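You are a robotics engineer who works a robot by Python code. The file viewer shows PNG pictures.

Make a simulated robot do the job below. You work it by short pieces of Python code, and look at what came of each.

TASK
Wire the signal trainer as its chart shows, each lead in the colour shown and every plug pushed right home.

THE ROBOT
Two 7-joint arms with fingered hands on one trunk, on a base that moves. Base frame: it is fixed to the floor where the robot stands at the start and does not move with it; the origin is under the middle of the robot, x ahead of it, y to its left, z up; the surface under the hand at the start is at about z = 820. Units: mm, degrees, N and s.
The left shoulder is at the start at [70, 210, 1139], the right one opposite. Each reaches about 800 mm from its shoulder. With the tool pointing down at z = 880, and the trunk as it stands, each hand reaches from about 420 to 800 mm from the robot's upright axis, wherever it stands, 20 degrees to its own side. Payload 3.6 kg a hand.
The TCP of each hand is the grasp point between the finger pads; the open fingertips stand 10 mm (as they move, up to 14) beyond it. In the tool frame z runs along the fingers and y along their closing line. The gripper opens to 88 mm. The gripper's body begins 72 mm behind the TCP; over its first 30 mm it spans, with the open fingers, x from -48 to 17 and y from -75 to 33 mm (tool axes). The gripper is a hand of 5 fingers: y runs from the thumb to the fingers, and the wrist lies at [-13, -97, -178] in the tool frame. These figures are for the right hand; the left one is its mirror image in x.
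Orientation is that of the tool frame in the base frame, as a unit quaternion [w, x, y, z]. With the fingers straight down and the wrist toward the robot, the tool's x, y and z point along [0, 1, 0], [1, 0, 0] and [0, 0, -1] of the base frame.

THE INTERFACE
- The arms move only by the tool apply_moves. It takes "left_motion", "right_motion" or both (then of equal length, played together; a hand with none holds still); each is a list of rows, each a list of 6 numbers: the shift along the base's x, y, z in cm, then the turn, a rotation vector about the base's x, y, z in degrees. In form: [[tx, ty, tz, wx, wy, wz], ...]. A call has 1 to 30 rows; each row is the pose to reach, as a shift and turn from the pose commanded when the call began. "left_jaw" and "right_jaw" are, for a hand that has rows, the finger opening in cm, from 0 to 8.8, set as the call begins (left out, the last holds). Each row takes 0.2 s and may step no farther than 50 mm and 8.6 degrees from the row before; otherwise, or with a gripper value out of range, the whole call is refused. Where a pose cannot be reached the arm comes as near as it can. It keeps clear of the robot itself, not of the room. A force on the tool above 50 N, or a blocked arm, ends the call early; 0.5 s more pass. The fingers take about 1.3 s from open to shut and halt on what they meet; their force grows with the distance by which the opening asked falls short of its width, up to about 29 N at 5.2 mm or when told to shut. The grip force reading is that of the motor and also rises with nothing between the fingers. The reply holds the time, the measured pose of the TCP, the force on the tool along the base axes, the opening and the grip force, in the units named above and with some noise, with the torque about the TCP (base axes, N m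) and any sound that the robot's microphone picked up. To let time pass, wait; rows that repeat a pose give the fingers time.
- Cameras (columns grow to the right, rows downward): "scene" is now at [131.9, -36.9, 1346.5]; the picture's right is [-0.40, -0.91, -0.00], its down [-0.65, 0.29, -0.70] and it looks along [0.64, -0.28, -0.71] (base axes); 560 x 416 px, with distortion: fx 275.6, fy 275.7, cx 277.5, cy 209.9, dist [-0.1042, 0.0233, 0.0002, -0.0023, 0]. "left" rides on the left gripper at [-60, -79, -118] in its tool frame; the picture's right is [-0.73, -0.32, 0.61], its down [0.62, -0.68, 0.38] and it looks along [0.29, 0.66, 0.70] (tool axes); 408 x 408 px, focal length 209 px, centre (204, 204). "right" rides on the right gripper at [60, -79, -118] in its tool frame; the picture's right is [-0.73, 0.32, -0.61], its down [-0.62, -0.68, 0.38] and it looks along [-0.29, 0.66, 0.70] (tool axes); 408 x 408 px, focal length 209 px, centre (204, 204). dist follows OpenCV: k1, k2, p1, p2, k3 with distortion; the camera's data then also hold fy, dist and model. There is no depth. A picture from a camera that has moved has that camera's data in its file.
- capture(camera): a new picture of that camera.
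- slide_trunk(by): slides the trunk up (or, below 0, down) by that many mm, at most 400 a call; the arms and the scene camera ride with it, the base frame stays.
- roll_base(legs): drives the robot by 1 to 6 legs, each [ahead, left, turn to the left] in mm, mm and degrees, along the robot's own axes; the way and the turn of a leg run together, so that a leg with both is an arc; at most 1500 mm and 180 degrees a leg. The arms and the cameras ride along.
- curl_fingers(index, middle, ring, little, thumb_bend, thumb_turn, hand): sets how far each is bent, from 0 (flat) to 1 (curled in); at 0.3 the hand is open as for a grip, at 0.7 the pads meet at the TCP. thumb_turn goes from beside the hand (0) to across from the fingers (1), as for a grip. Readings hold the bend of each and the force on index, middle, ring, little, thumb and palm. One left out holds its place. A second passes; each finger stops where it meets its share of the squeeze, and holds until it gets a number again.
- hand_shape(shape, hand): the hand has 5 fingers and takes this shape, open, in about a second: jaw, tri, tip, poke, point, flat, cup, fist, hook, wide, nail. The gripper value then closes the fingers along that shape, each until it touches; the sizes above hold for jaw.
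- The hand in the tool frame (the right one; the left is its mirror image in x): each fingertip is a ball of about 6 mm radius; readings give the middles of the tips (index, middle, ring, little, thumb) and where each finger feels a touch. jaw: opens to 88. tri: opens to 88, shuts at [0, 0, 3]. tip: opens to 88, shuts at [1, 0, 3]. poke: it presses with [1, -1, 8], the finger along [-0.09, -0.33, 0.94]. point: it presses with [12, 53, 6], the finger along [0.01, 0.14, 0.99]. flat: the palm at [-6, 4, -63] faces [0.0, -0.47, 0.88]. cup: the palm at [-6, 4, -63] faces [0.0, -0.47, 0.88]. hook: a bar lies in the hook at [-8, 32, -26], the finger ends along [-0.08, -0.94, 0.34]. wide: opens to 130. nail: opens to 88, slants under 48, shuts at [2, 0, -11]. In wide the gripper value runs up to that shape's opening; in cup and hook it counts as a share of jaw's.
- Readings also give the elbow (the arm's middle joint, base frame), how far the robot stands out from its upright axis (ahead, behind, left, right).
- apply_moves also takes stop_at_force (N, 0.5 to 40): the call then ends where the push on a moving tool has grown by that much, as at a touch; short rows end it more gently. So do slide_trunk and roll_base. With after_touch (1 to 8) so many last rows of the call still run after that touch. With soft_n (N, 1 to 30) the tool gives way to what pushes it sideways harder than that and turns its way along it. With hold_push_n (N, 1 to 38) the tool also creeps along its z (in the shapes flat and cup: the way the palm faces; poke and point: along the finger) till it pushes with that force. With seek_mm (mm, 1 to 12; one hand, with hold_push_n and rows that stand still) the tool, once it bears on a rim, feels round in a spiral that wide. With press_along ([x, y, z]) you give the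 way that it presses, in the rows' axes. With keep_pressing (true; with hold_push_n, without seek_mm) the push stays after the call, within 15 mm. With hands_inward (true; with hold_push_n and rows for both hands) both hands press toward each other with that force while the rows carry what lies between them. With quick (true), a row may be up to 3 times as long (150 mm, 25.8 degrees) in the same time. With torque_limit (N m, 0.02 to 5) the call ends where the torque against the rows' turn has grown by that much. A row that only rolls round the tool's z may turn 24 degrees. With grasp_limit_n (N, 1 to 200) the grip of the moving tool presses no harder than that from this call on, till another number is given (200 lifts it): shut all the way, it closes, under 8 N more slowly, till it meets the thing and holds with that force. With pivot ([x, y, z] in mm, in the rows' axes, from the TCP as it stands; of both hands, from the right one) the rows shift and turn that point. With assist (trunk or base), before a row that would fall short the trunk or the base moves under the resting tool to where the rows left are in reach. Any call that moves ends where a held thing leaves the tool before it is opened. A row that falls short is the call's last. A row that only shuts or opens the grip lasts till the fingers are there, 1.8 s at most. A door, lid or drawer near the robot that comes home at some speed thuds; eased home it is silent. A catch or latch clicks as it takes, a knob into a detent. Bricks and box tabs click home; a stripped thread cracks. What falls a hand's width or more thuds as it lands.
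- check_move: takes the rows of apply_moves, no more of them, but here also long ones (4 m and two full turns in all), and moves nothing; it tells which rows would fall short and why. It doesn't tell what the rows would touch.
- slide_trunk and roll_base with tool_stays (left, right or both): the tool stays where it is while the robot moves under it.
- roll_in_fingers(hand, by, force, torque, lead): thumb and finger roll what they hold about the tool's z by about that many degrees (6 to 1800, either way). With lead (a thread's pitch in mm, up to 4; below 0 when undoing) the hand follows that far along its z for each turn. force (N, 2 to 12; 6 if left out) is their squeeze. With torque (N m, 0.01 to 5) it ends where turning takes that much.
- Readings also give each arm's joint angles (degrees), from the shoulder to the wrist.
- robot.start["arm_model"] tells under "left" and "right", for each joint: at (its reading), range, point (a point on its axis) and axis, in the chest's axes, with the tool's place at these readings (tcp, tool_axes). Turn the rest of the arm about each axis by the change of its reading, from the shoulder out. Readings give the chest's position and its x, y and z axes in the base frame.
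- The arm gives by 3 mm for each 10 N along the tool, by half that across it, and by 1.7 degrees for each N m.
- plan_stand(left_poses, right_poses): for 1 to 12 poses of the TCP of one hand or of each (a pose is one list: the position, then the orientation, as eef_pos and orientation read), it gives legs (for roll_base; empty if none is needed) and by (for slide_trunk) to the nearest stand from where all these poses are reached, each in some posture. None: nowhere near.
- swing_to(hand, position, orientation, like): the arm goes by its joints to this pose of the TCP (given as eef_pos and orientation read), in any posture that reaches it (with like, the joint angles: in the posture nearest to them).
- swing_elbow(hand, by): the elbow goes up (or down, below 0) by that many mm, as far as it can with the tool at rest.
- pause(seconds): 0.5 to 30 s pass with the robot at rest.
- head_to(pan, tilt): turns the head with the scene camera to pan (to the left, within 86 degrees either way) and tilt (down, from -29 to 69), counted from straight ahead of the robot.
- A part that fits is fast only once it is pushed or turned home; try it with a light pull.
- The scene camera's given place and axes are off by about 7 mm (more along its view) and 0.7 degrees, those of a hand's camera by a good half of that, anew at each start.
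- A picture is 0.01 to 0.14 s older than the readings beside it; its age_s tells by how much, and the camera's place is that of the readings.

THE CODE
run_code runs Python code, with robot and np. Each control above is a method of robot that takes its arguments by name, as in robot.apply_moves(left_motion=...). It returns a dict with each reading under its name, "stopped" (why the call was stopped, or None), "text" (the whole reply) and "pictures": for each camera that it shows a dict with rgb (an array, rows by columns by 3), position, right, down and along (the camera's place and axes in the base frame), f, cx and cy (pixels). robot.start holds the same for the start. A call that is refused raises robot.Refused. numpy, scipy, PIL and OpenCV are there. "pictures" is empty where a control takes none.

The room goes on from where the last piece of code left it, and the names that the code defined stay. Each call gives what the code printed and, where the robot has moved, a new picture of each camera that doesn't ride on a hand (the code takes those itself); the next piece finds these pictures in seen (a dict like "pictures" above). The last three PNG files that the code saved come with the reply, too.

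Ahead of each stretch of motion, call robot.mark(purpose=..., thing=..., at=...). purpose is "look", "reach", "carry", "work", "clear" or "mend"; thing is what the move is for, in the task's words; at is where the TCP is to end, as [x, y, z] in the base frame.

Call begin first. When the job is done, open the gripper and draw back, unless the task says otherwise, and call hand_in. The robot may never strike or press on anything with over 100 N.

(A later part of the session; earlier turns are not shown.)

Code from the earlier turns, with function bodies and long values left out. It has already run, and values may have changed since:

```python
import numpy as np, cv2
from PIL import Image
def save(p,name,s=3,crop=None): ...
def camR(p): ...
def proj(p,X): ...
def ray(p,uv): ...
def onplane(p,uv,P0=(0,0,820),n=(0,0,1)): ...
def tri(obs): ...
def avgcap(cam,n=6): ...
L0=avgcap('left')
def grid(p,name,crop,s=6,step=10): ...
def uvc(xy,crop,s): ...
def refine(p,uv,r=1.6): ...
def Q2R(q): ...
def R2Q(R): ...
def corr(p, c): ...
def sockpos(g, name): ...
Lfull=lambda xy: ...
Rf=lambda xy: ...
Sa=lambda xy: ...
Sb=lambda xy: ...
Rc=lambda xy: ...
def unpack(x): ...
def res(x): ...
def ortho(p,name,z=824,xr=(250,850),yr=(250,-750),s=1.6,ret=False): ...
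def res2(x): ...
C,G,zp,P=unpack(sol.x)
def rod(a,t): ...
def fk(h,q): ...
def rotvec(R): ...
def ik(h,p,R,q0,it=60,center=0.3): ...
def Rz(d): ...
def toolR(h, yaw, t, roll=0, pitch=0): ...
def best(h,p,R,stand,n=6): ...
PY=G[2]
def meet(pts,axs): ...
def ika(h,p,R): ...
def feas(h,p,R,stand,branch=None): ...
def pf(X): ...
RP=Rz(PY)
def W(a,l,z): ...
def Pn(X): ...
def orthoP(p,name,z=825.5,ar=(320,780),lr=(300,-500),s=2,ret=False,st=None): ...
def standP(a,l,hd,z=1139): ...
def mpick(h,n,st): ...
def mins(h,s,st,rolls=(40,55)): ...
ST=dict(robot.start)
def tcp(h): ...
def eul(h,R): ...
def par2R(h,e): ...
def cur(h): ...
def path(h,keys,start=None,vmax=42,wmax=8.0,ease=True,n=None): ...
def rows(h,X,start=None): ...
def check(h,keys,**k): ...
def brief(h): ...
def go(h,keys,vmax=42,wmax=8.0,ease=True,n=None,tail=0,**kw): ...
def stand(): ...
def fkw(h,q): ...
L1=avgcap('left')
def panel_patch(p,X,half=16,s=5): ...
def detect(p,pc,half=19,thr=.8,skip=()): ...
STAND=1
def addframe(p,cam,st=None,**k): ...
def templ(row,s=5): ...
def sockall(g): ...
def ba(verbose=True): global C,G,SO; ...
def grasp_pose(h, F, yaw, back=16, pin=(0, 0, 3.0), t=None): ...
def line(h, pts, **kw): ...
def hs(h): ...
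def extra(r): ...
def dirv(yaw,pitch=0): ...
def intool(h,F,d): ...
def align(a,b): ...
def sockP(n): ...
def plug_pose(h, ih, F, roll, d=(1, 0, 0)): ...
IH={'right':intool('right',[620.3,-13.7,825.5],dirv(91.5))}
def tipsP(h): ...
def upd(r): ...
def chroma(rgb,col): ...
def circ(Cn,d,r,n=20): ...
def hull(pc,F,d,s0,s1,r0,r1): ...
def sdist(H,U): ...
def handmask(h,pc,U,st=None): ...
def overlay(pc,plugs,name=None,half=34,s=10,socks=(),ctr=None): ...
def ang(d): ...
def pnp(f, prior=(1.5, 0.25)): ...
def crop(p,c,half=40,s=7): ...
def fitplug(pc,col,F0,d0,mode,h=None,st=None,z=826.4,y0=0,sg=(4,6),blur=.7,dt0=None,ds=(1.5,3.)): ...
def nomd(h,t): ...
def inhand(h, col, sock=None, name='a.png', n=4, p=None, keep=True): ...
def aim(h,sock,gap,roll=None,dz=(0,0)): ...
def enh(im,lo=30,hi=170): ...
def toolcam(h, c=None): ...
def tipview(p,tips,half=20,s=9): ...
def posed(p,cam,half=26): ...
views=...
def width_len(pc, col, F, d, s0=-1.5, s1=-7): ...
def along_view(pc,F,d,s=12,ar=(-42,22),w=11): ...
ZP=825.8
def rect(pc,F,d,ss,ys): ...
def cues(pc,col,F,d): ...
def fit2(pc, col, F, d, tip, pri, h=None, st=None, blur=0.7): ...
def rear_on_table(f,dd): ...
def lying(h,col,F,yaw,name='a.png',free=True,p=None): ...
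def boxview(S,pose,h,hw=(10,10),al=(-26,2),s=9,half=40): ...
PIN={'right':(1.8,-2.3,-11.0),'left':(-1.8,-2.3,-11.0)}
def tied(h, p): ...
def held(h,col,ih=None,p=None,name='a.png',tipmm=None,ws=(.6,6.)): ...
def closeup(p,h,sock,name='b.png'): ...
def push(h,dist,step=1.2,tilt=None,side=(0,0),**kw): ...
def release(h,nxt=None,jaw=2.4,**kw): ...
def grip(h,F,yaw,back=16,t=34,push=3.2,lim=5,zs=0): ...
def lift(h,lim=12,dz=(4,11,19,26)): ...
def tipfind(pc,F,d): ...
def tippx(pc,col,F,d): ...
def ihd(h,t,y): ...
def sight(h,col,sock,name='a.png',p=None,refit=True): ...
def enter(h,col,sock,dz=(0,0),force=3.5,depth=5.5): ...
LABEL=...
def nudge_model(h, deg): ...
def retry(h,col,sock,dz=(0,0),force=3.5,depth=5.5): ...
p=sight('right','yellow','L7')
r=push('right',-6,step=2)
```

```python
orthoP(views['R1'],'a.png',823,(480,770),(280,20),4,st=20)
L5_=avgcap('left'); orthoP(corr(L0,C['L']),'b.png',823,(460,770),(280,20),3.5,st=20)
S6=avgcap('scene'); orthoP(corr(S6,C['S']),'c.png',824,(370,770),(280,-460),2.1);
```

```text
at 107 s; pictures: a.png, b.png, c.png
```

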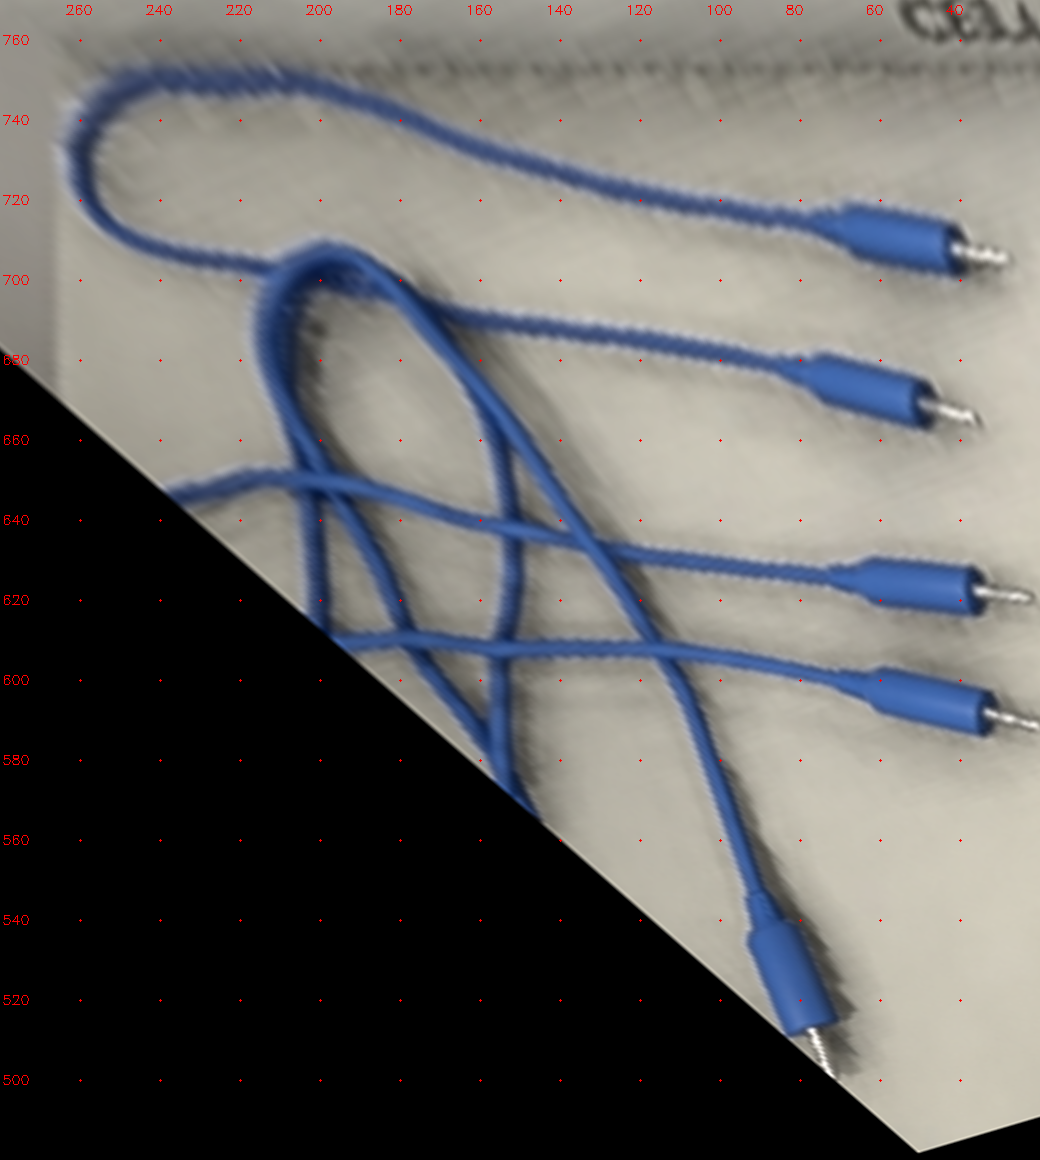

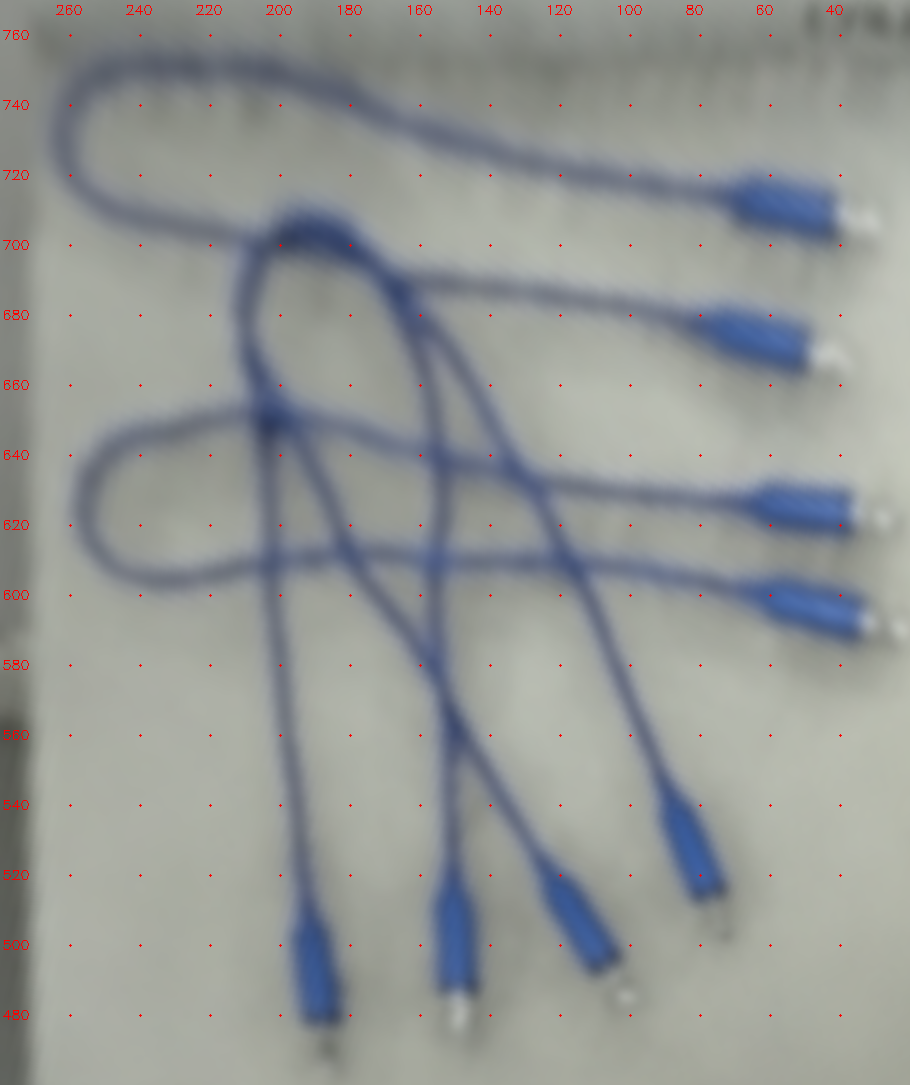

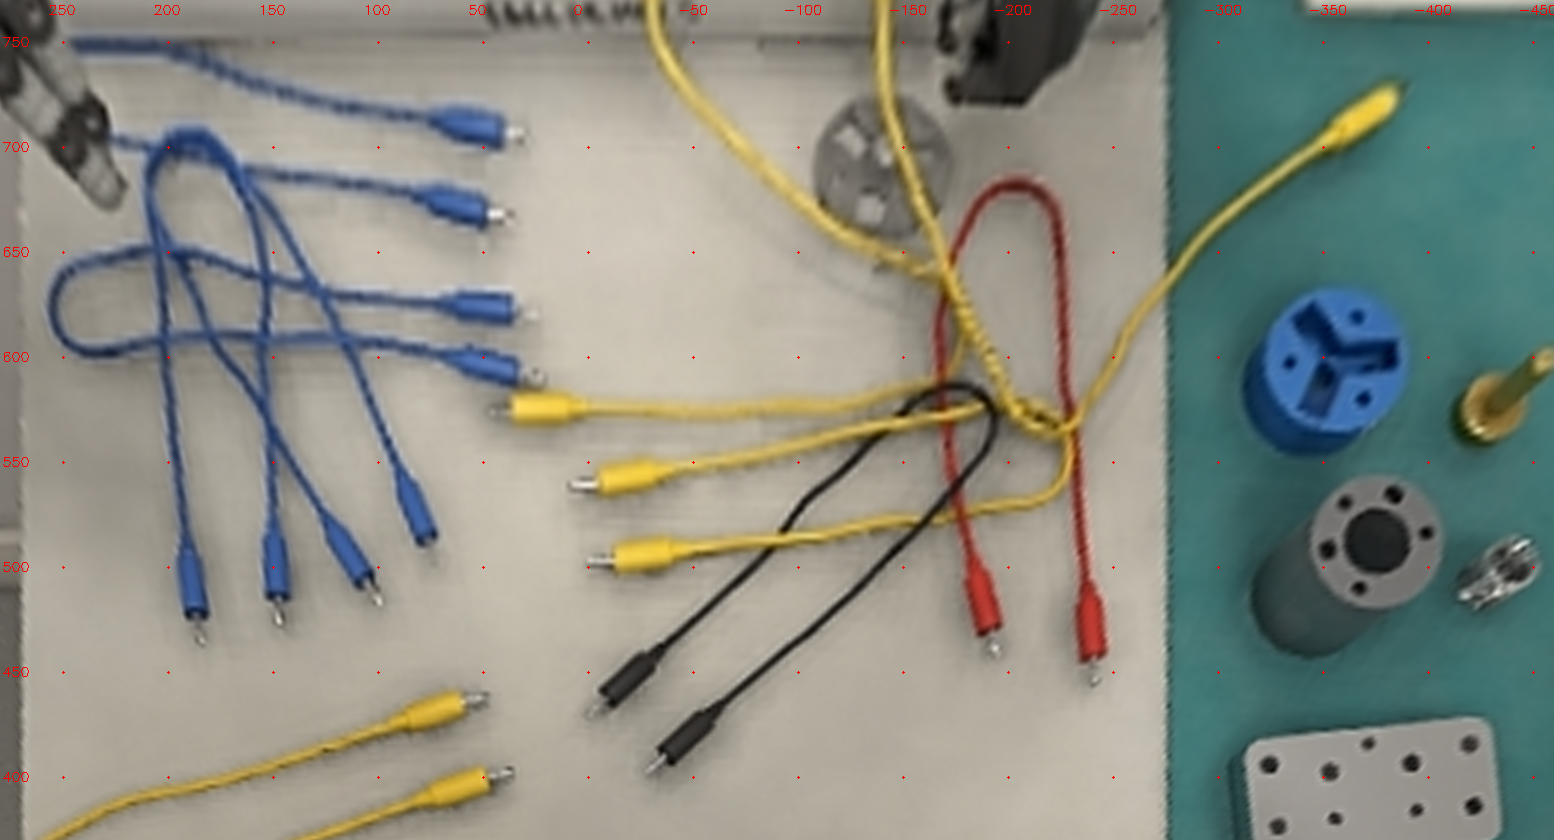

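```python
print('frame on the right',Pn(onplane(corr(L1,C['L']),[(381,188),(360,146)],(0,0,0))))
for z in(150,250,300): print('base',z,Pn(onplane(corr(L1,C['L']),[(328,271),(370,275),(388,285)],(0,0,z)))-[41,22,0])
def mroll(h,s,st,r,t=31): return min(feas(h,W(aa,sockP(s)[1],sockP(s)[2]-9),toolR(h,PY,t,r),st,1)[0] for aa in(705,744))
for a in(45,65):
  for l in(-180,-220,-250,-280):
    st=standP(a,l,0); print(a,l,'picks',[int(mpick('left',n,st)) for n in('A1','A2','B2','D1','D2')],'L9 r45 %d L8 r15 %d L6 r15 %d'%(mroll('left','L9',st,45),mroll('left','L8',st,15),mroll('left','L6',st,15)))
```

```text
frame on the right [[ -511.99 -1043.29     0.  ]
 [ -522.45 -1596.09     0.  ]]
base 150 [[  -2.   -268.61  150.  ]
 [-182.25 -277.51  150.  ]
 [-242.83 -240.63  150.  ]]
base 250 [[  41.18 -215.73  250.  ]
 [-120.82 -223.74  250.  ]
 [-175.27 -190.59  250.  ]]
base 300 [[  62.77 -189.3   300.  ]
 [ -90.11 -196.85  300.  ]
 [-141.49 -165.57  300.  ]]
45 -180 picks [32, 37, 49, 14, 9] L9 r45 18 L8 r15 -99 L6 r15 13
45 -220 picks [25, 32, 46, 9, 4] L9 r45 26 L8 r15 12 L6 r15 14
45 -250 picks [18, 25, 42, 4, 0] L9 r45 29 L8 r15 13 L6 r15 15
45 -280 picks [5, 15, 39, 0, -6] L9 r45 29 L8 r15 13 L6 r15 15
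65 -180 picks [41, 39, 44, 16, 11] L9 r45 23 L8 r15 9 L6 r15 12
65 -220 picks [35, 34, 48, 11, 6] L9 r45 28 L8 r15 11 L6 r15 13
65 -250 picks [30, 31, 45, 6, 2] L9 r45 29 L8 r15 12 L6 r15 14
65 -280 picks [22, 27, 40, 2, -2] L9 r45 28 L8 r15 12 L6 r15 14
at 107 s; pictures: none, as the robot has not moved
```

```python
def go2(keysL,keysR,**kw):
    XL=path('left',keysL); XR=path('right',keysR); n=max(len(XL),len(XR)); XL=path('left',keysL,n=n); XR=path('right',keysR,n=n)
    r=upd(robot.apply_moves(left_motion=rows('left',XL),right_motion=rows('right',XR),**kw)); brief('left'); brief('right'); return r
print(Pn(ST['chest position']))
kR=[[660,-200,960,15,32,30],[540,-330,1040,55,34,10]]; kL=[[565,320,950,-103,34,0]]
check('right',kR); check('left',kL)
robot.mark(purpose='reach',thing='blue lead',at=list(W(595,52,816)))
upd(robot.hand_shape(shape='nail',hand='left'))
go2(kL,kR,left_jaw=2.0)
def roll(a,l,hd=0):
    global STAND
    c=Pn(ST['chest position']); h0=stand()[2]-PY; turn=hd-h0; v=Rz(-h0-turn/2)@np.array([a-c[0],l-c[1],0])
    r=upd(robot.roll_base(legs=[[float(v[0]),float(v[1]),float(turn) if abs(turn)>1 else 0]])); extra(r); print('base',Pn(ST['chest position']).round(1),round(stand()[2]-PY,1)); brief('left'); brief('right'); return r
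roll(66,-215)
S7=avgcap('scene'); print(addframe(S7,'S',thr=.9,half=24)); L6_=avgcap('left'); print(addframe(L6_,'L',thr=.88,half=24)); ba(); save(L6_,'a.png',2.5)
```

```text
[  44.79   20.69 1134.9 ]
10 rows: every row is in reach
right fingertips at the last pose, as now bent (base frame): [[441.0, -480.0, 1046.0], [412.0, -482.0, 1069.0], [398.0, -489.0, 1067.0], [388.0, -495.0, 1067.0], [418.0, -453.0, 1053.0]]
8 rows: every row is in reach
left fingertips at the last pose, as now bent (base frame): [[670.0, 128.0, 951.0], [676.0, 137.0, 943.0], [682.0, 149.0, 937.0], [690.0, 167.0, 944.0], [585.0, 179.0, 949.0]]
left at [ 563.7  319.6  949.5 -102.9   33.8   -0. ] F [-0.1  0.2  1.1] w 20.7 grip 0.1 q [92, 77, -100, 97, 122, -42, 3] t 111.0
right at [ 539.9 -328.8 1040.6   55.    34.5    9.9] F [-0.9 -0.6  0.1] w 22.9 grip 0.0 q [127, 87, -117, 117, -100, 60, -98] t 111.0
base [  65.7 -218.  1135.2] -0.1
left at [ 584.5   82.4  948.5 -103.    33.8    0.1] F [ 0.  -0.1 -0.2] w 20.7 grip 0.0 q [92, 76, -100, 97, 122, -42, 2] t 113.2
right at [ 560.7 -566.9 1038.9   55.    34.2    9.9] F [-2.1 -0.3  0.1] w 22.9 grip 0.1 q [127, 87, -117, 117, -100, 61, -98] t 113.2
{'U0': 0.96, 'U1': 0.96, 'U2': 0.95, 'U3': 0.95, 'U4': 0.97, 'U5': 0.96, 'U6': 0.97, 'U7': 0.96, 'U8': 0.96, 'U9': 0.96, 'L2': 0.96, 'L3': 0.96, 'L4': 0.96, 'L6': 0.97, 'L8': 0.97, 'L9': 0.97}
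{'U2': 0.99, 'U3': 0.99, 'U4': 0.98, 'U5': 0.98, 'U6': 0.97, 'U7': 0.97, 'U8': 0.96, 'U9': 0.95, 'L4': 0.97, 'L6': 0.96, 'L8': 0.94, 'L9': 0.93}
C {'S': array([ 7.95,  3.25, -4.93, -0.1 ,  0.13,  0.25]), 'L': array([ 0.69, -1.19,  2.39, -0.33,  0.49, -0.04]), 'R': array([ 4.91,  3.67, -1.48, -0.02,  0.12, -0.17])}
G [ 725.26 -204.17  -15.55   50.03  989.3   874.17] P [753.46 -26.8  874.17] sd [0.38 0.28 0.07 0.06 0.53 0.55] sdR [0.32 0.27 0.56 0.04 0.06 0.06] SO {0: array([0.64, 0.17, 0.03])}
rms [('R', 0.64), ('R', 0.7), ('R', 1.57), ('R', 0.6), ('R', 0.61), ('R', 0.85), ('R', 0.32), ('R', 0.76), ('S', 0.08), ('L', 0.21)]
at 113 s; pictures: scene, a.png
```

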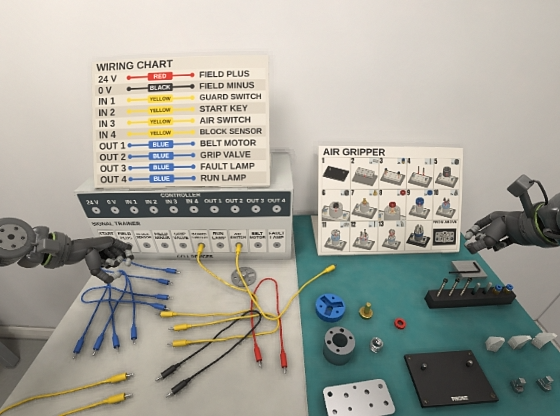

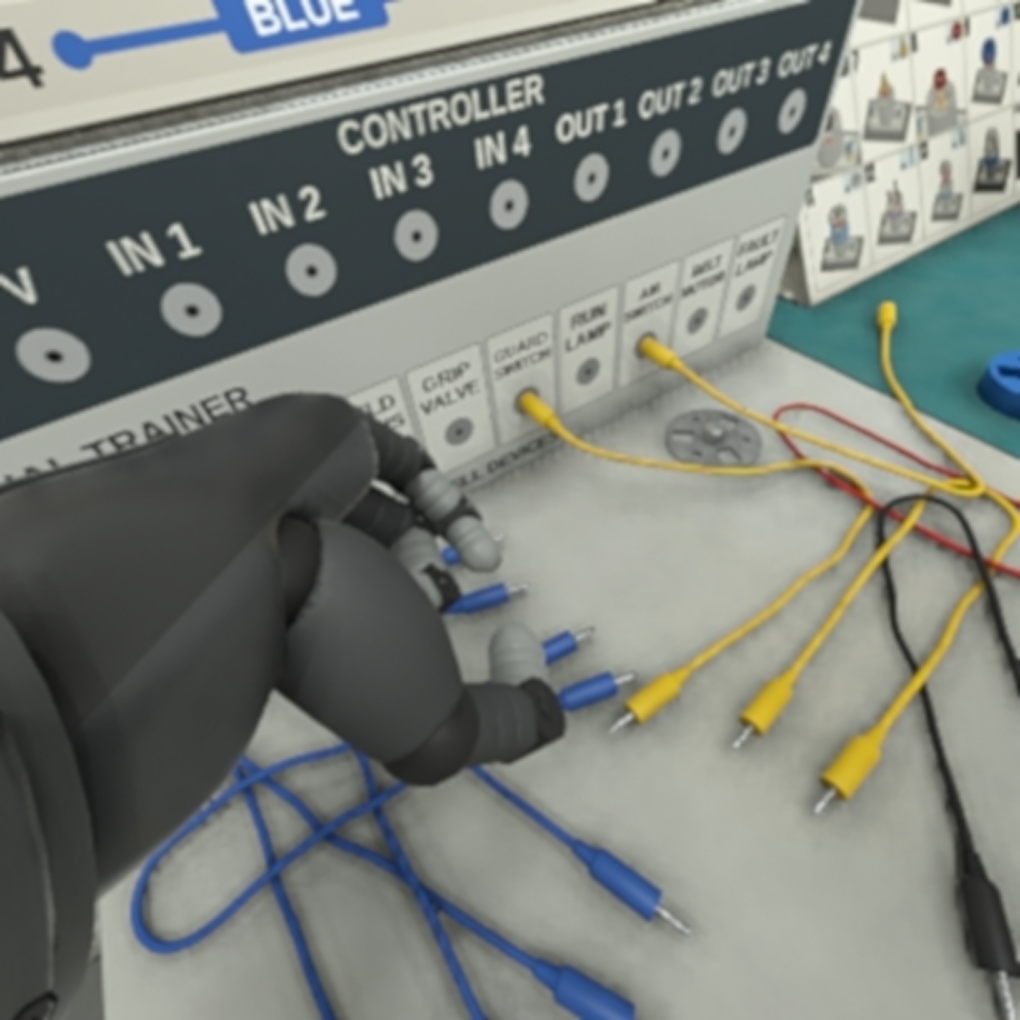

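```python
def yshift(h,g,dy,dz=0):
    R=RP.T@par2R(h,g[3:]); return g+np.r_[R[:,1]*dy+[0,0,dz],0,0,0]
g=grasp_pose('left',[590.8,33.8,828.6],-103,back=18,pin=PIN['left'],t=34); print(g,ST['left_fingertips'])
robot.mark(purpose='reach',thing='blue lead',at=list(W(*g[:3])))
go('left',[yshift('left',g,-4.8,45)+[0,6,0,0,0,0],yshift('left',g,-4.8,13)],vmax=22); tipsP('left')
p=avgcap('left'); print(addframe(p,'L',thr=.9)); ba(False); pc=corr(tied('left',p),C['L']); orthoP(pc,'a.png',ZP,(555,645),(90,0),7); Image.fromarray(crop(p,(215,235),55,6)).save('b.png')
```

```text
[ 596.04   46.28  818.47 -103.     34.      0.  ] [[-1.3, 17.4, -9.2], [7.3, -3.6, -39.0], [20.8, -6.3, -46.1], [30.8, -7.0, -52.7], [-2.2, -16.2, -12.3]]
left at [ 592.4   47.1  832.6 -103.    34.     0. ] F [-0.2  0.1  0.3] w 20.7 grip 0.0 q [76, 68, -101, 92, 126, -26, -7] t 115.2
  ballsP [array([610.3,  47.2, 841. ]), array([577.8,  55.7, 844. ])] touchP []
{'L2': 1.0, 'L3': 1.0, 'L4': 0.99, 'L6': 0.99, 'L8': 0.98, 'L9': 0.97}
at 115 s; pictures: scene, a.png, b.png
```

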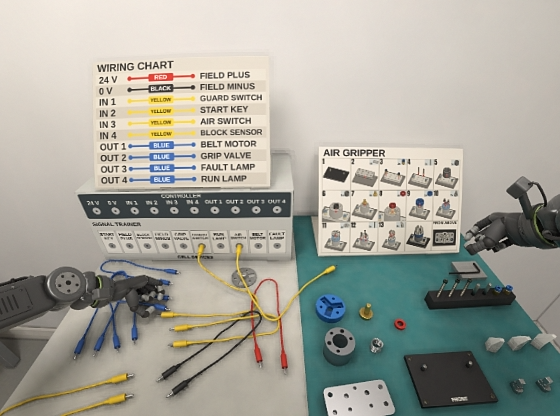

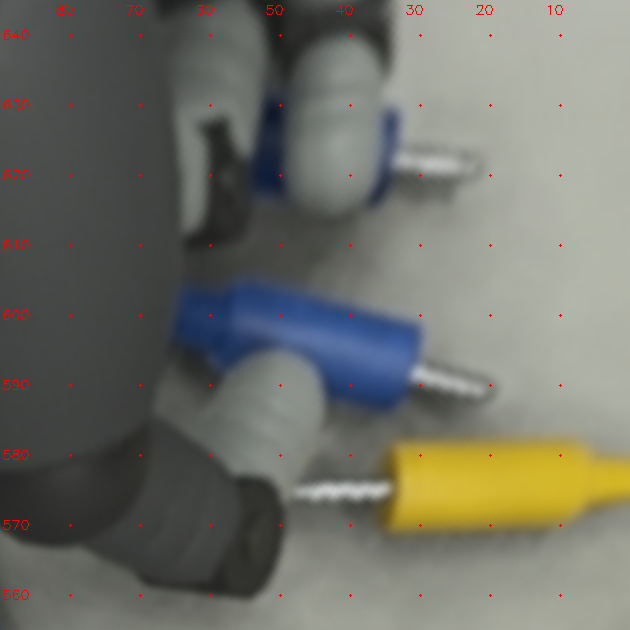

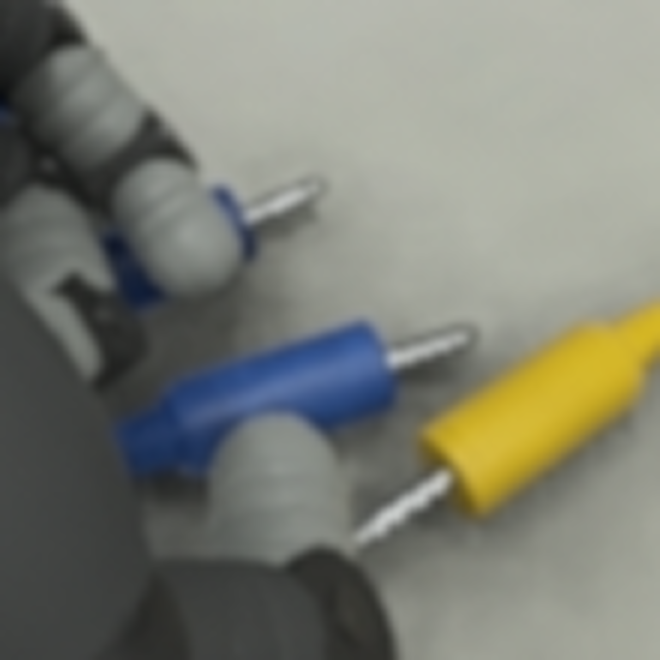

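```python
c=cur('left')
pts=[yshift('left',c,dy,dz) for dy,dz in((-1.5,-3),(-3.5,-5.5),(-6,-7.8),(-8.5,-10),(-10.3,-12),(-10.8,-13.5))]
r=line('left',pts,stop_at_force=5); hs('left'); tipsP('left')
r=line('left',[cur('left')]*2,hold_push_n=3.2,press_along=[0,0,-1]); hs('left'); tipsP('left')
p=avgcap('left'); pc=corr(tied('left',p),C['L']); orthoP(pc,'a.png',ZP,(545,635),(90,0),7);
```

```text
left at [ 581.2   49.4  819.3 -103.    33.7   -0.1] F [0.3 0.7 0.8] w 20.3 grip 0.0 q [73, 69, -100, 93, 126, -24, -10] t 116.8
  tips [-1.3, 17.4, -9.2] [-2.2, -16.2, -12.3] ff [0.2, 0.0, 0.1, 0.0, 0.1, 0.0] touch None M [-0.03 -0.02  0.  ]
  ballsP [array([599. ,  49.4, 827.7]), array([566.5,  57.9, 830.7])] touchP []
left at [ 581.    50.1  817.  -103.    33.7   -0.1] F [-0.3  0.3  0.6] w 21.0 grip 0.1 q [73, 69, -100, 93, 126, -24, -10] t 117.7
  tips [-1.3, 17.4, -9.2] [-2.0, -16.4, -11.4] ff [0.1, 0.0, 0.1, 0.1, 0.0, 0.0] touch None M [ 0.04 -0.03  0.  ]
  ballsP [array([598.9,  50.1, 825.4]), array([566.1,  58.3, 827.6])] touchP []
at 118 s; pictures: scene, a.png
```

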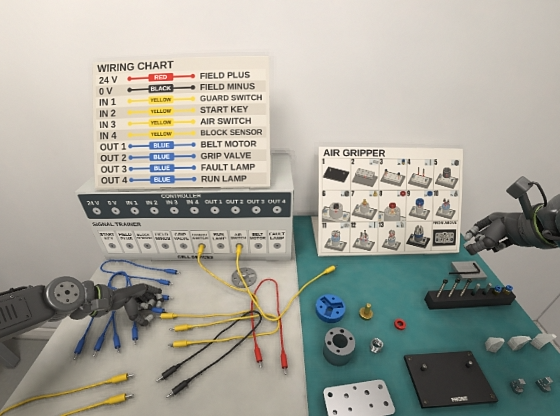

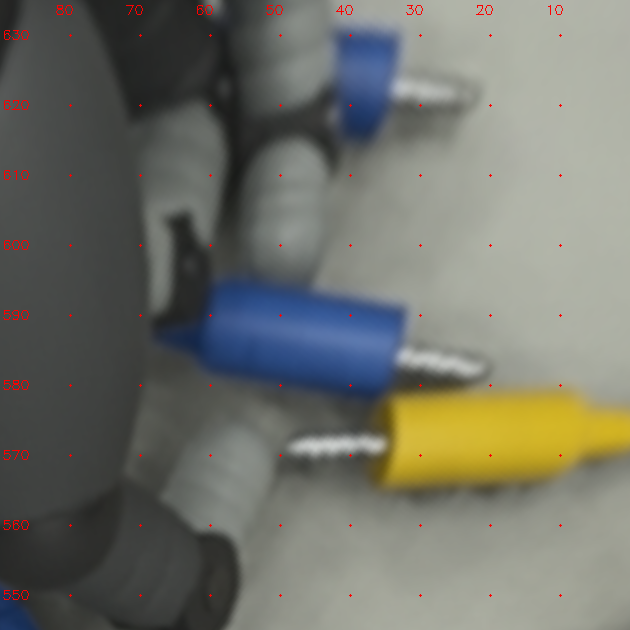

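```python
c=cur('left'); e=yshift('left',c,4.0); e[3]=-99.5
r=line('left',[(c+e)/2,e,e],hold_push_n=2.5,press_along=[0,0,-1],jaw=0,grasp_limit_n=5); hs('left'); tipsP('left')
Lg=avgcap('left')
robot.mark(purpose='carry',thing='blue lead to FAULT LAMP',at=list(W(*(sockP('L9')-[36,0,8]))))
lift('left'); Lb=held('left','blue'); Image.fromarray(np.hstack([crop(Lg,(222,235),34,8),crop(Lb,(222,235),34,8)])).save('b.png')
```

```text
left at [584.9  47.6 816.8 -99.8  34.    0. ] F [ 0.5 -0.6 -0.7] w 7.0 grip 4.9 q [74, 69, -103, 94, 123, -21, -4] t 119.0
  tips [-2.4, 8.1, -10.0] [-2.3, -12.3, -11.9] ff [4.2, 0.0, 0.1, 0.1, 4.4, 0.0] touch [[-3.0, 4.1, -10.5], None, None, None, [-2.1, -7.6, -10.8]] M [ 0.02 -0.02 -0.05]
  ballsP [array([593.5,  49.8, 826.4]), array([573.6,  54.4, 828. ])] touchP [array([589.5,  50.2, 827.2]), array([578.2,  53.1, 826.9])]
left at [584.2  48.6 842.8 -99.8  34.2   0.1] F [ 0.2 -0.3  1.1] w 6.1 grip 12.1 q [78, 70, -103, 96, 119, -24, 2] t 121.2
  tips [-1.7, 7.9, -11.6] [-2.3, -12.3, -11.9] ff [10.5, 0.0, 0.1, 0.1, 10.4, 0.0] touch [[-1.6, 4.4, -10.3], None, None, None, [-1.9, -7.4, -10.3]] M [ 0.02 -0.    0.01]
in tool [-18.1  -3.7  -1.5] tilt 32.4 yaw -5.4 back 19.1 axis-pinch [-0.   0.3  0. ] edge -0.46 cam [ 14.3  20.1 139.8]
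at 121 s; pictures: scene, a.png, b.png
```

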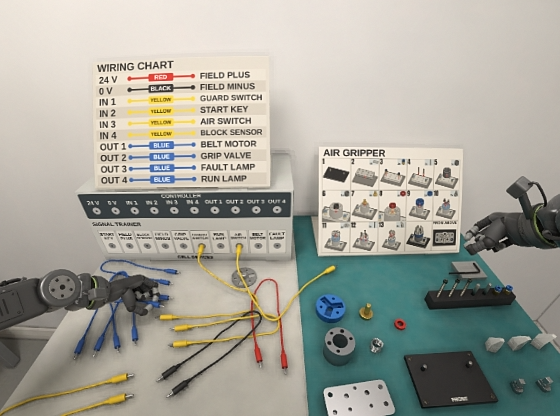

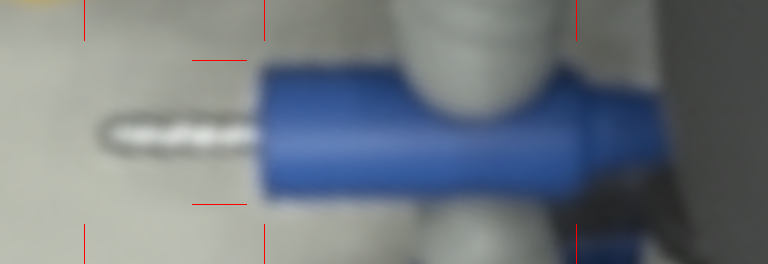

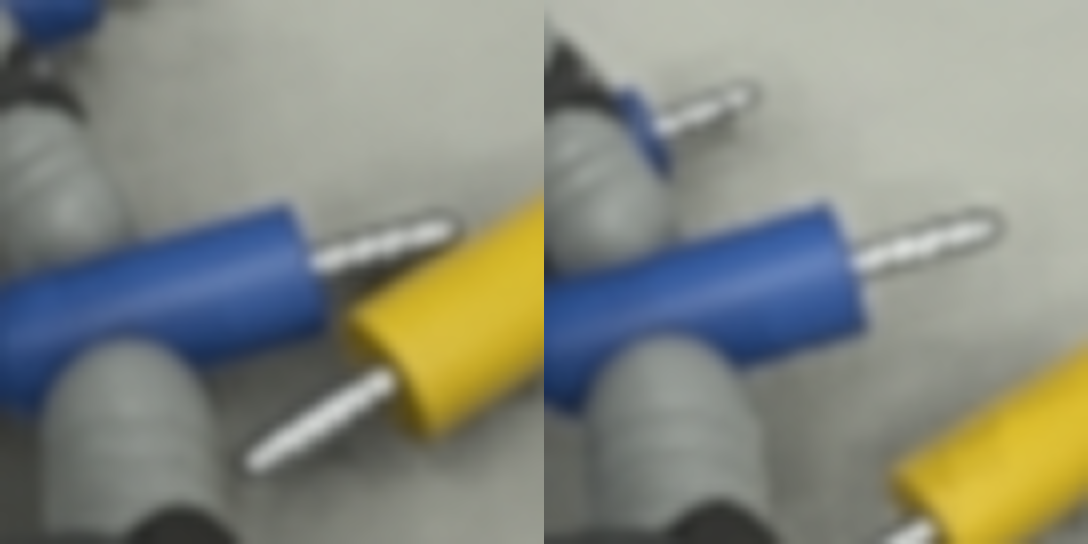

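```python
st_={'left_eef_pos':W(581,50.1,817),'left_orientation':R2Q(par2R('left',[-103,33.7,-.1])),'left_fingertips':[[-2.0,-16.4,-11.4]]*5}
pc=posed(p,'L'); F,d,q,e=fitplug(pc,'blue',W(584.5,33.5,ZP),RP@dirv(-98),'table',z=ZP,h='left',st=st_); print(Pn(F),ang(d),e,tipfind(pc,F,d),cues(pc,'blue',F,d))
F2,d2,e=fit2(pc,'blue',F,d,tippx(pc,'blue',F,d),rear_on_table,h='left',st=st_); print(Pn(F2),ang(d2),e)
st_={'left_eef_pos':W(584.9,47.6,816.8),'left_orientation':R2Q(par2R('left',[-99.8,34,0])),'left_fingertips':[[-2.3,-12.3,-11.9]]*5}
pc=posed(Lg,'L'); F,d,q,e=fitplug(pc,'blue',W(581,33.5,ZP),RP@dirv(-102),'table',z=ZP,h='left',st=st_); print(Pn(F),ang(d),e,tipfind(pc,F,d),cues(pc,'blue',F,d),camR(pc)@(F-pc['position']))
F2,d2,e=fit2(pc,'blue',F,d,tippx(pc,'blue',F,d),rear_on_table,h='left',st=st_); print(Pn(F2),ang(d2),e,camR(pc)@(F2-pc['position']))
pc=posed(L6_,'L')
for F,y in(((621,35),-96),((591,33),-103),((667,48),-105),((512,77),-158)):
    F,d,q,e=fitplug(pc,'blue',W(*F,ZP),RP@dirv(y),'table',z=ZP); print(Pn(F),ang(d),round(q,3))
```

```text
[582.99  34.54 825.8 ] [-100.4   -0. ] 0.10734749891242197 15.350000000000104 {'th': np.float64(12.4), 'tip': np.float64(15.05), 'e0': np.float32(1.29), 'e3': np.float32(1.46), 'e5': np.float32(1.57), 'mmpx': np.float64(0.72)}
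[581.42  34.84 828.19] [-103.9    5.2] -0.005521672093597356
[578.61  35.36 825.8 ] [-104.9   -0. ] -0.12441636829691295 15.100000000000101 {'th': np.float64(9.1), 'tip': np.float64(14.4), 'e0': np.float32(0.77), 'e3': np.float32(1.2), 'e5': np.float32(1.53), 'mmpx': np.float64(0.69)} [ 14.77  20.67 142.22]
[577.25  35.62 827.97] [-108.2    4.8] -0.2569853286799651 [ 15.    20.19 139.71]
[619.94  29.09 825.8 ] [-95.1   0. ] 0.173
[590.47  33.09 825.8 ] [-104.   -0.] 0.101
[666.56  49.35 825.8 ] [-106.8    0. ] 0.101
[512.98  76.44 825.8 ] [-157.6    0. ] 0.089
at 121 s; pictures: none, as the robot has not moved
```

```python
ims=[]
for P_,lst in((L6_,(('blue',(591,33),-103),('blue',(667,48),-105),('blue',(513,76.5),-158),('yellow',(539,-8),101),('yellow',(575,34),92))),(p,(('blue',(583,34.5),-100.4),('yellow',(570.5,35),93))),(Lb,())):
    pc=posed(P_,'L')
    for col,F,y in lst:
        kw=dict(h='left',st={'left_eef_pos':W(581,50.1,817),'left_orientation':R2Q(par2R('left',[-103,33.7,-.1])),'left_fingertips':[[-2.0,-16.4,-11.4]]*5}) if P_ is p else {}
        F,d,q,e=fitplug(pc,col,W(*F,ZP),RP@dirv(y),'table',z=ZP,**kw); c=cues(pc,col,F,d); t=tipfind(pc,F,d); print(col,Pn(F),ang(d),'th',c['th'],'tip %.2f'%t,'px over %.2f'%((t-14)*np.linalg.norm(np.diff(proj(pc,[F+13*d,F+14*d]),axis=0))),'edge %.2f'%e); ims.append(along_view(pc,F,d,10))
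Image.fromarray(np.hstack([np.vstack(ims[:3]),np.vstack(ims[4:7])])).save('a.png')
```

```text
blue [590.47  33.09 825.8 ] [-104.   -0.] th 12.3 tip 14.65 px over 0.51 edge -0.06
blue [666.56  49.35 825.8 ] [-106.8    0. ] th 3.2 tip 11.25 px over -1.90 edge 0.03
blue [512.98  76.44 825.8 ] [-157.6    0. ] th 3.2 tip 14.00 px over 0.00 edge -0.11
yellow [539.3   -5.72 825.8 ] [99.9  0. ] th -25.6 tip 13.15 px over -0.70 edge -0.43
yellow [573.75  34.83 825.8 ] [91.4  0. ] th -17.1 tip 10.10 px over -3.25 edge -0.35
blue [582.99  34.54 825.8 ] [-100.4   -0. ] th 12.4 tip 15.35 px over 1.78 edge 0.11
yellow [570.57  35.05 825.8 ] [92.2  0. ] th -19.6 tip 17.50 px over 5.16 edge -0.28
at 121 s; pictures: a.png
```

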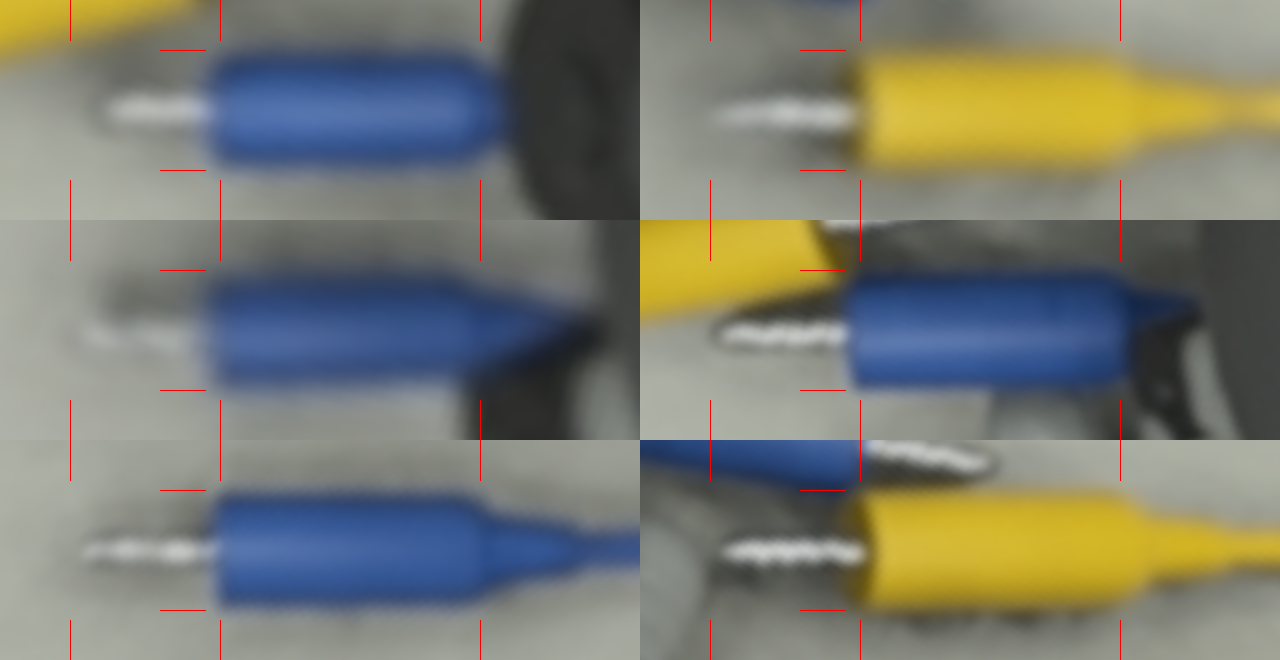

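```python
nudge_model('left',.8)
pre=plug_pose('left',IH['left'],sockP('L9')-[27,0,0],40); print(pre)
k1=[[586,35,920,-95,34,2],[600,-50,1000,-70,33,12]]; k2=[[650,-180,985,-25,32,30],[690,-228,915,2,30,39],pre]
r=check('left',k1+k2)
r=go('left',k1,vmax=28); hs('left')
S8=avgcap('scene'); grid(S8,'a.png',(40,200,340,400),4,20)
```

```text
[ 711.72 -232.26  864.64    6.42   28.91   39.78]
18 rows: left hand would fall short: row 16, 17 (row 16: joint 6, 7 at its end (1 is at the shoulder); short by 36.0 mm and 7.0 degrees; another posture of the arm reaches the last pose; with assist the robot looks for a place from which the rows are in reach)
left fingertips at the last pose, as now bent (base frame): [[623.0, -402.0, 870.0], [598.0, -387.0, 898.0], [583.0, -387.0, 897.0], [572.0, -387.0, 898.0], [619.0, -416.0, 882.0]]
left at [ 600.9  -48.9 1000.4  -69.9   32.8   11.6] F [-0.2  0.3 -0.1] w 5.7 grip 11.7 q [106, 60, -105, 115, 74, -54, 96] t 123.5
  tips [-1.7, 7.9, -11.6] [-0.3, -11.3, -12.3] ff [10.2, 0.1, 0.1, 0.0, 9.8, 0.1] touch [[-2.1, 4.4, -10.3], None, None, None, [-2.2, -8.4, -10.2]] M [-0.01 -0.02  0.  ]
at 124 s; pictures: scene, a.png
```

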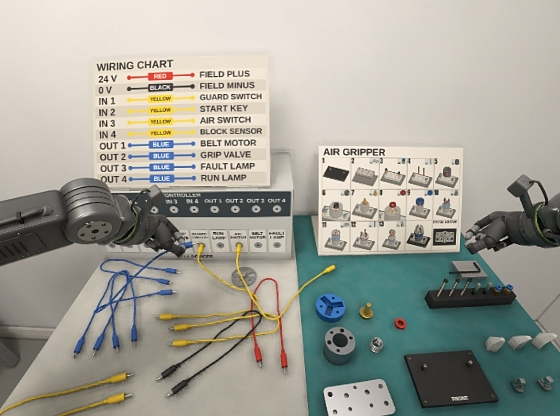

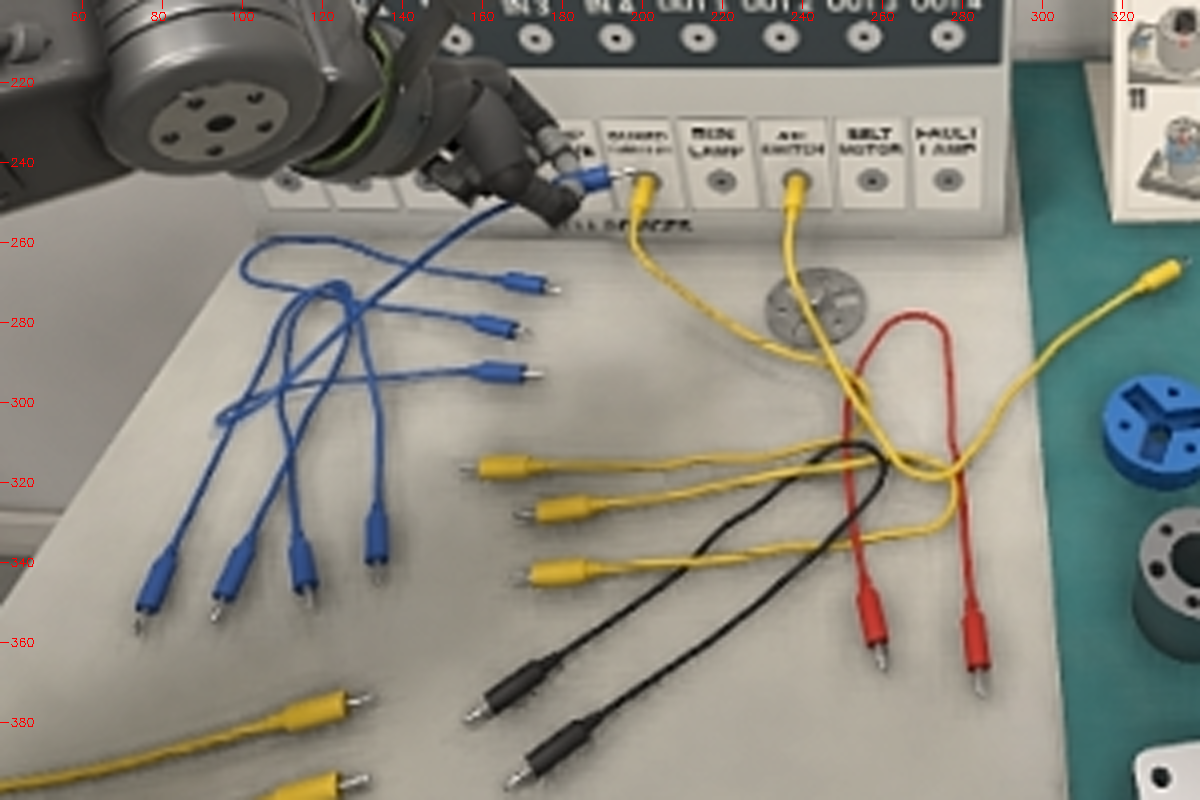

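```python
st=stand()
for s in('L9','L8','L6','U9','U8','U6'):
    o=[]
    for r_ in(0,10,20,30,40):
        k=plug_pose('left',IH['left'],sockP(s)-[8,0,0],r_); o.append('r%d %d/%d'%(r_,feas('left',W(*k[:3]),par2R('left',k[3:]),st,-1)[0],feas('left',W(*k[:3]),par2R('left',k[3:]),st,1)[0]))
    print(s,o)
for r_ in(10,20,30):
    pre=plug_pose('left',IH['left'],sockP('L9')-[27,0,0],r_); end=plug_pose('left',IH['left'],sockP('L9')+[6,0,0],r_)
    print(r_,feas('left',W(*end[:3]),par2R('left',end[3:]),st,-1)[1]); check('left',[[650,-180,985,-25,32,r_*.8],[690,-228,915,2,30,r_],pre,end])
```

```text
L9 ['r0 -99/-99', 'r10 2/2', 'r20 2/10', 'r30 1/17', 'r40 2/23']
L8 ['r0 1/1', 'r10 2/7', 'r20 0/13', 'r30 1/19', 'r40 3/24']
L6 ['r0 0/5', 'r10 0/10', 'r20 2/16', 'r30 4/21', 'r40 8/26']
U9 ['r0 -5/-5', 'r10 1/1', 'r20 7/8', 'r30 5/13', 'r40 4/19']
U8 ['r0 0/0', 'r10 4/4', 'r20 5/10', 'r30 5/15', 'r40 5/20']
U6 ['r0 3/3', 'r10 5/7', 'r20 5/12', 'r30 6/16', 'r40 8/20']
10 None
13 rows: left hand would fall short: row 9, 10, 11, 13 (row 9: joint 6, 7 at its end (1 is at the shoulder); short by 7.0 mm and 2.0 degrees; the last pose is in reach with the trunk moved by -50.0 mm; with assist the robot looks for a place from which the rows are in reach)
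left fingertips at the last pose, as now bent (base frame): [[654.0, -410.0, 874.0], [625.0, -409.0, 902.0], [610.0, -408.0, 899.0], [599.0, -408.0, 898.0], [649.0, -427.0, 877.0]]
20 [  89.    -14.31 -123.33   33.16   84.53  -73.15  164.16]
13 rows: left hand would fall short: row 9, 10, 11 (row 9: joint 6, 7 at its end (1 is at the shoulder); short by 9.0 mm and 3.0 degrees; another posture of the arm reaches the last pose; with assist the robot looks for a place from which the rows are in reach)
left fingertips at the last pose, as now bent (base frame): [[654.0, -411.0, 872.0], [626.0, -405.0, 901.0], [611.0, -404.0, 899.0], [600.0, -404.0, 898.0], [649.0, -427.0, 878.0]]
30 [ 82.63  -3.77 -97.11  44.16  63.36 -75.84 166.63]
13 rows: left hand would fall short: row 10, 11 (row 10: joint 3, 7 at its end (1 is at the shoulder); short by 24.0 mm and 5.0 degrees; another posture of the arm reaches the last pose; with assist the robot looks for a place from which the rows are in reach)
left fingertips at the last pose, as now bent (base frame): [[654.0, -411.0, 871.0], [627.0, -401.0, 899.0], [612.0, -400.0, 898.0], [601.0, -401.0, 898.0], [649.0, -426.0, 880.0]]
at 125 s; pictures: scene
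```

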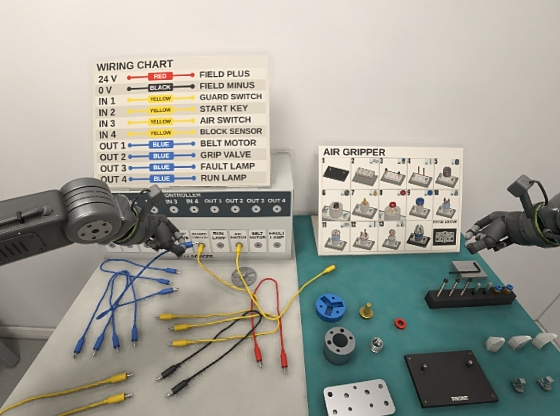

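```python
def amax(hd): return 66+(250-((250-90)*np.cos(np.radians(abs(hd)))+(235-90)*np.sin(np.radians(abs(hd)))+90))
def msock(h,s,st,r_,br,ih=None,gaps=(30,-6)):
    o=[]
    for gp in gaps:
        k=plug_pose(h,ih or IH[h],sockP(s)-[gp,0,0],r_); o.append(feas(h,W(*k[:3]),par2R(h,k[3:]),st,br)[0])
    return min(o)
for s,r_ in(('L9',45),('L9',65),('L8',14)):
  print(s,'roll',r_,'base l',list(range(-200,-561,-60)))
  for hd in(0,10,20,30):
    for hz in(1060,1135,1200):
        print('  hd',hd,'a %d'%amax(hd),'z',hz,' '.join('%3d'%msock('left',s,standP(amax(hd),l,hd,hz),r_,-1) for l in range(-200,-561,-60)))
```

```text
L9 roll 45 base l [-200, -260, -320, -380, -440, -500, -560]
  hd 0 a 66 z 1060   0   0   1   5  11  19  25
  hd 0 a 66 z 1135   0   1   3   7  12  19  28
  hd 0 a 66 z 1200   5   5   7  10  16  22  30
  hd 10 a 43 z 1060 -99   3  13  16  22  23  14
  hd 10 a 43 z 1135 -99 -99  12  16  20  17   6
  hd 10 a 43 z 1200 -99 -99 -99   5   7   0 -99
  hd 20 a 26 z 1060 -99 -99 -99 -99 -99 -99 -99
  hd 20 a 26 z 1135 -99 -99 -99 -99 -99 -99 -99
  hd 20 a 26 z 1200 -99 -99 -99 -99 -99 -99 -99
  hd 30 a 14 z 1060 -99 -99 -99 -99 -99 -99 -99
  hd 30 a 14 z 1135 -99 -99 -99 -99 -99 -99 -99
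  hd 30 a 14 z 1200 -99 -99 -99 -99 -99 -99 -99
L9 roll 65 base l [-200, -260, -320, -380, -440, -500, -560]
  hd 0 a 66 z 1060   4   4   8  15  23  32  28
  hd 0 a 66 z 1135   7   8  11  16  24  36  33
  hd 0 a 66 z 1200  12  13  16  21  28  34  24
  hd 10 a 43 z 1060   0  17  21  25  22  14 -99
  hd 10 a 43 z 1135 -99   8  16  18  15   3 -99
  hd 10 a 43 z 1200 -99 -99 -99   0 -99 -99 -99
  hd 20 a 26 z 1060 -99 -99 -99 -99 -99 -99 -99
  hd 20 a 26 z 1135 -99 -99 -99 -99 -99 -99 -99
  hd 20 a 26 z 1200 -99 -99 -99 -99 -99 -99 -99
  hd 30 a 14 z 1060 -99 -99 -99 -99 -99 -99 -99
  hd 30 a 14 z 1135 -99 -99 -99 -99 -99 -99 -99
  hd 30 a 14 z 1200 -99 -99 -99 -99 -99 -99 -99
L8 roll 14 base l [-200, -260, -320, -380, -440, -500, -560]
  hd 0 a 66 z 1060   0  -1  -1   1   6  11  15
  hd 0 a 66 z 1135  -3  -4  -2   0   4   9  15
  hd 0 a 66 z 1200  -1  -2   0   2   5  10  17
  hd 10 a 43 z 1060 -99 -99   9  12  14  16  19
  hd 10 a 43 z 1135 -99 -99  -8  10  13  18  12
  hd 10 a 43 z 1200 -99 -99 -99 -99   0   0 -99
  hd 20 a 26 z 1060 -99 -99 -99 -99 -99 -99 -99
  hd 20 a 26 z 1135 -99 -99 -99 -99 -99 -99 -99
  hd 20 a 26 z 1200 -99 -99 -99 -99 -99 -99 -99
  hd 30 a 14 z 1060 -99 -99 -99 -99 -99 -99 -99
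  hd 30 a 14 z 1135 -99 -99 -99 -99 -99 -99 -99
  hd 30 a 14 z 1200 -99 -99 -99 -99 -99 -99 -99
at 125 s; pictures: none, as the robot has not moved
```

```python
for r_ in(55,62,70):
    pre=plug_pose('left',IH['left'],sockP('L9')-[27,0,0],r_); end=plug_pose('left',IH['left'],sockP('L9')+[7,0,0],r_)
    k2=[[650,-180,985,-28,32,r_*.72],[690,-228,915,-1,30,r_],pre]
    print(r_,pre.round(1),msock('left','L9',stand(),r_,-1)); r=check('left',k2+[end])
```

```text
55 [ 711.7 -234.6  866.3    8.5   26.    54.7] 3.5167560569974796
14 rows: every row is in reach
left fingertips at the last pose, as now bent (base frame): [[654.0, -414.0, 868.0], [631.0, -392.0, 893.0], [616.0, -391.0, 893.0], [605.0, -392.0, 894.0], [651.0, -424.0, 883.0]]
62 [ 711.7 -235.6  867.3   10.4   23.9   61.6] 6.147940869471455
14 rows: every row is in reach
left fingertips at the last pose, as now bent (base frame): [[654.0, -415.0, 867.0], [631.0, -390.0, 890.0], [616.0, -389.0, 891.0], [605.0, -390.0, 892.0], [651.0, -423.0, 883.0]]
70 [ 711.7 -236.5  868.6   14.1   19.8   69.4] 9.49428804937503
15 rows: every row is in reach
left fingertips at the last pose, as now bent (base frame): [[653.0, -416.0, 867.0], [632.0, -388.0, 887.0], [617.0, -388.0, 888.0], [606.0, -388.0, 890.0], [651.0, -422.0, 884.0]]
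at 125 s; pictures: scene
```

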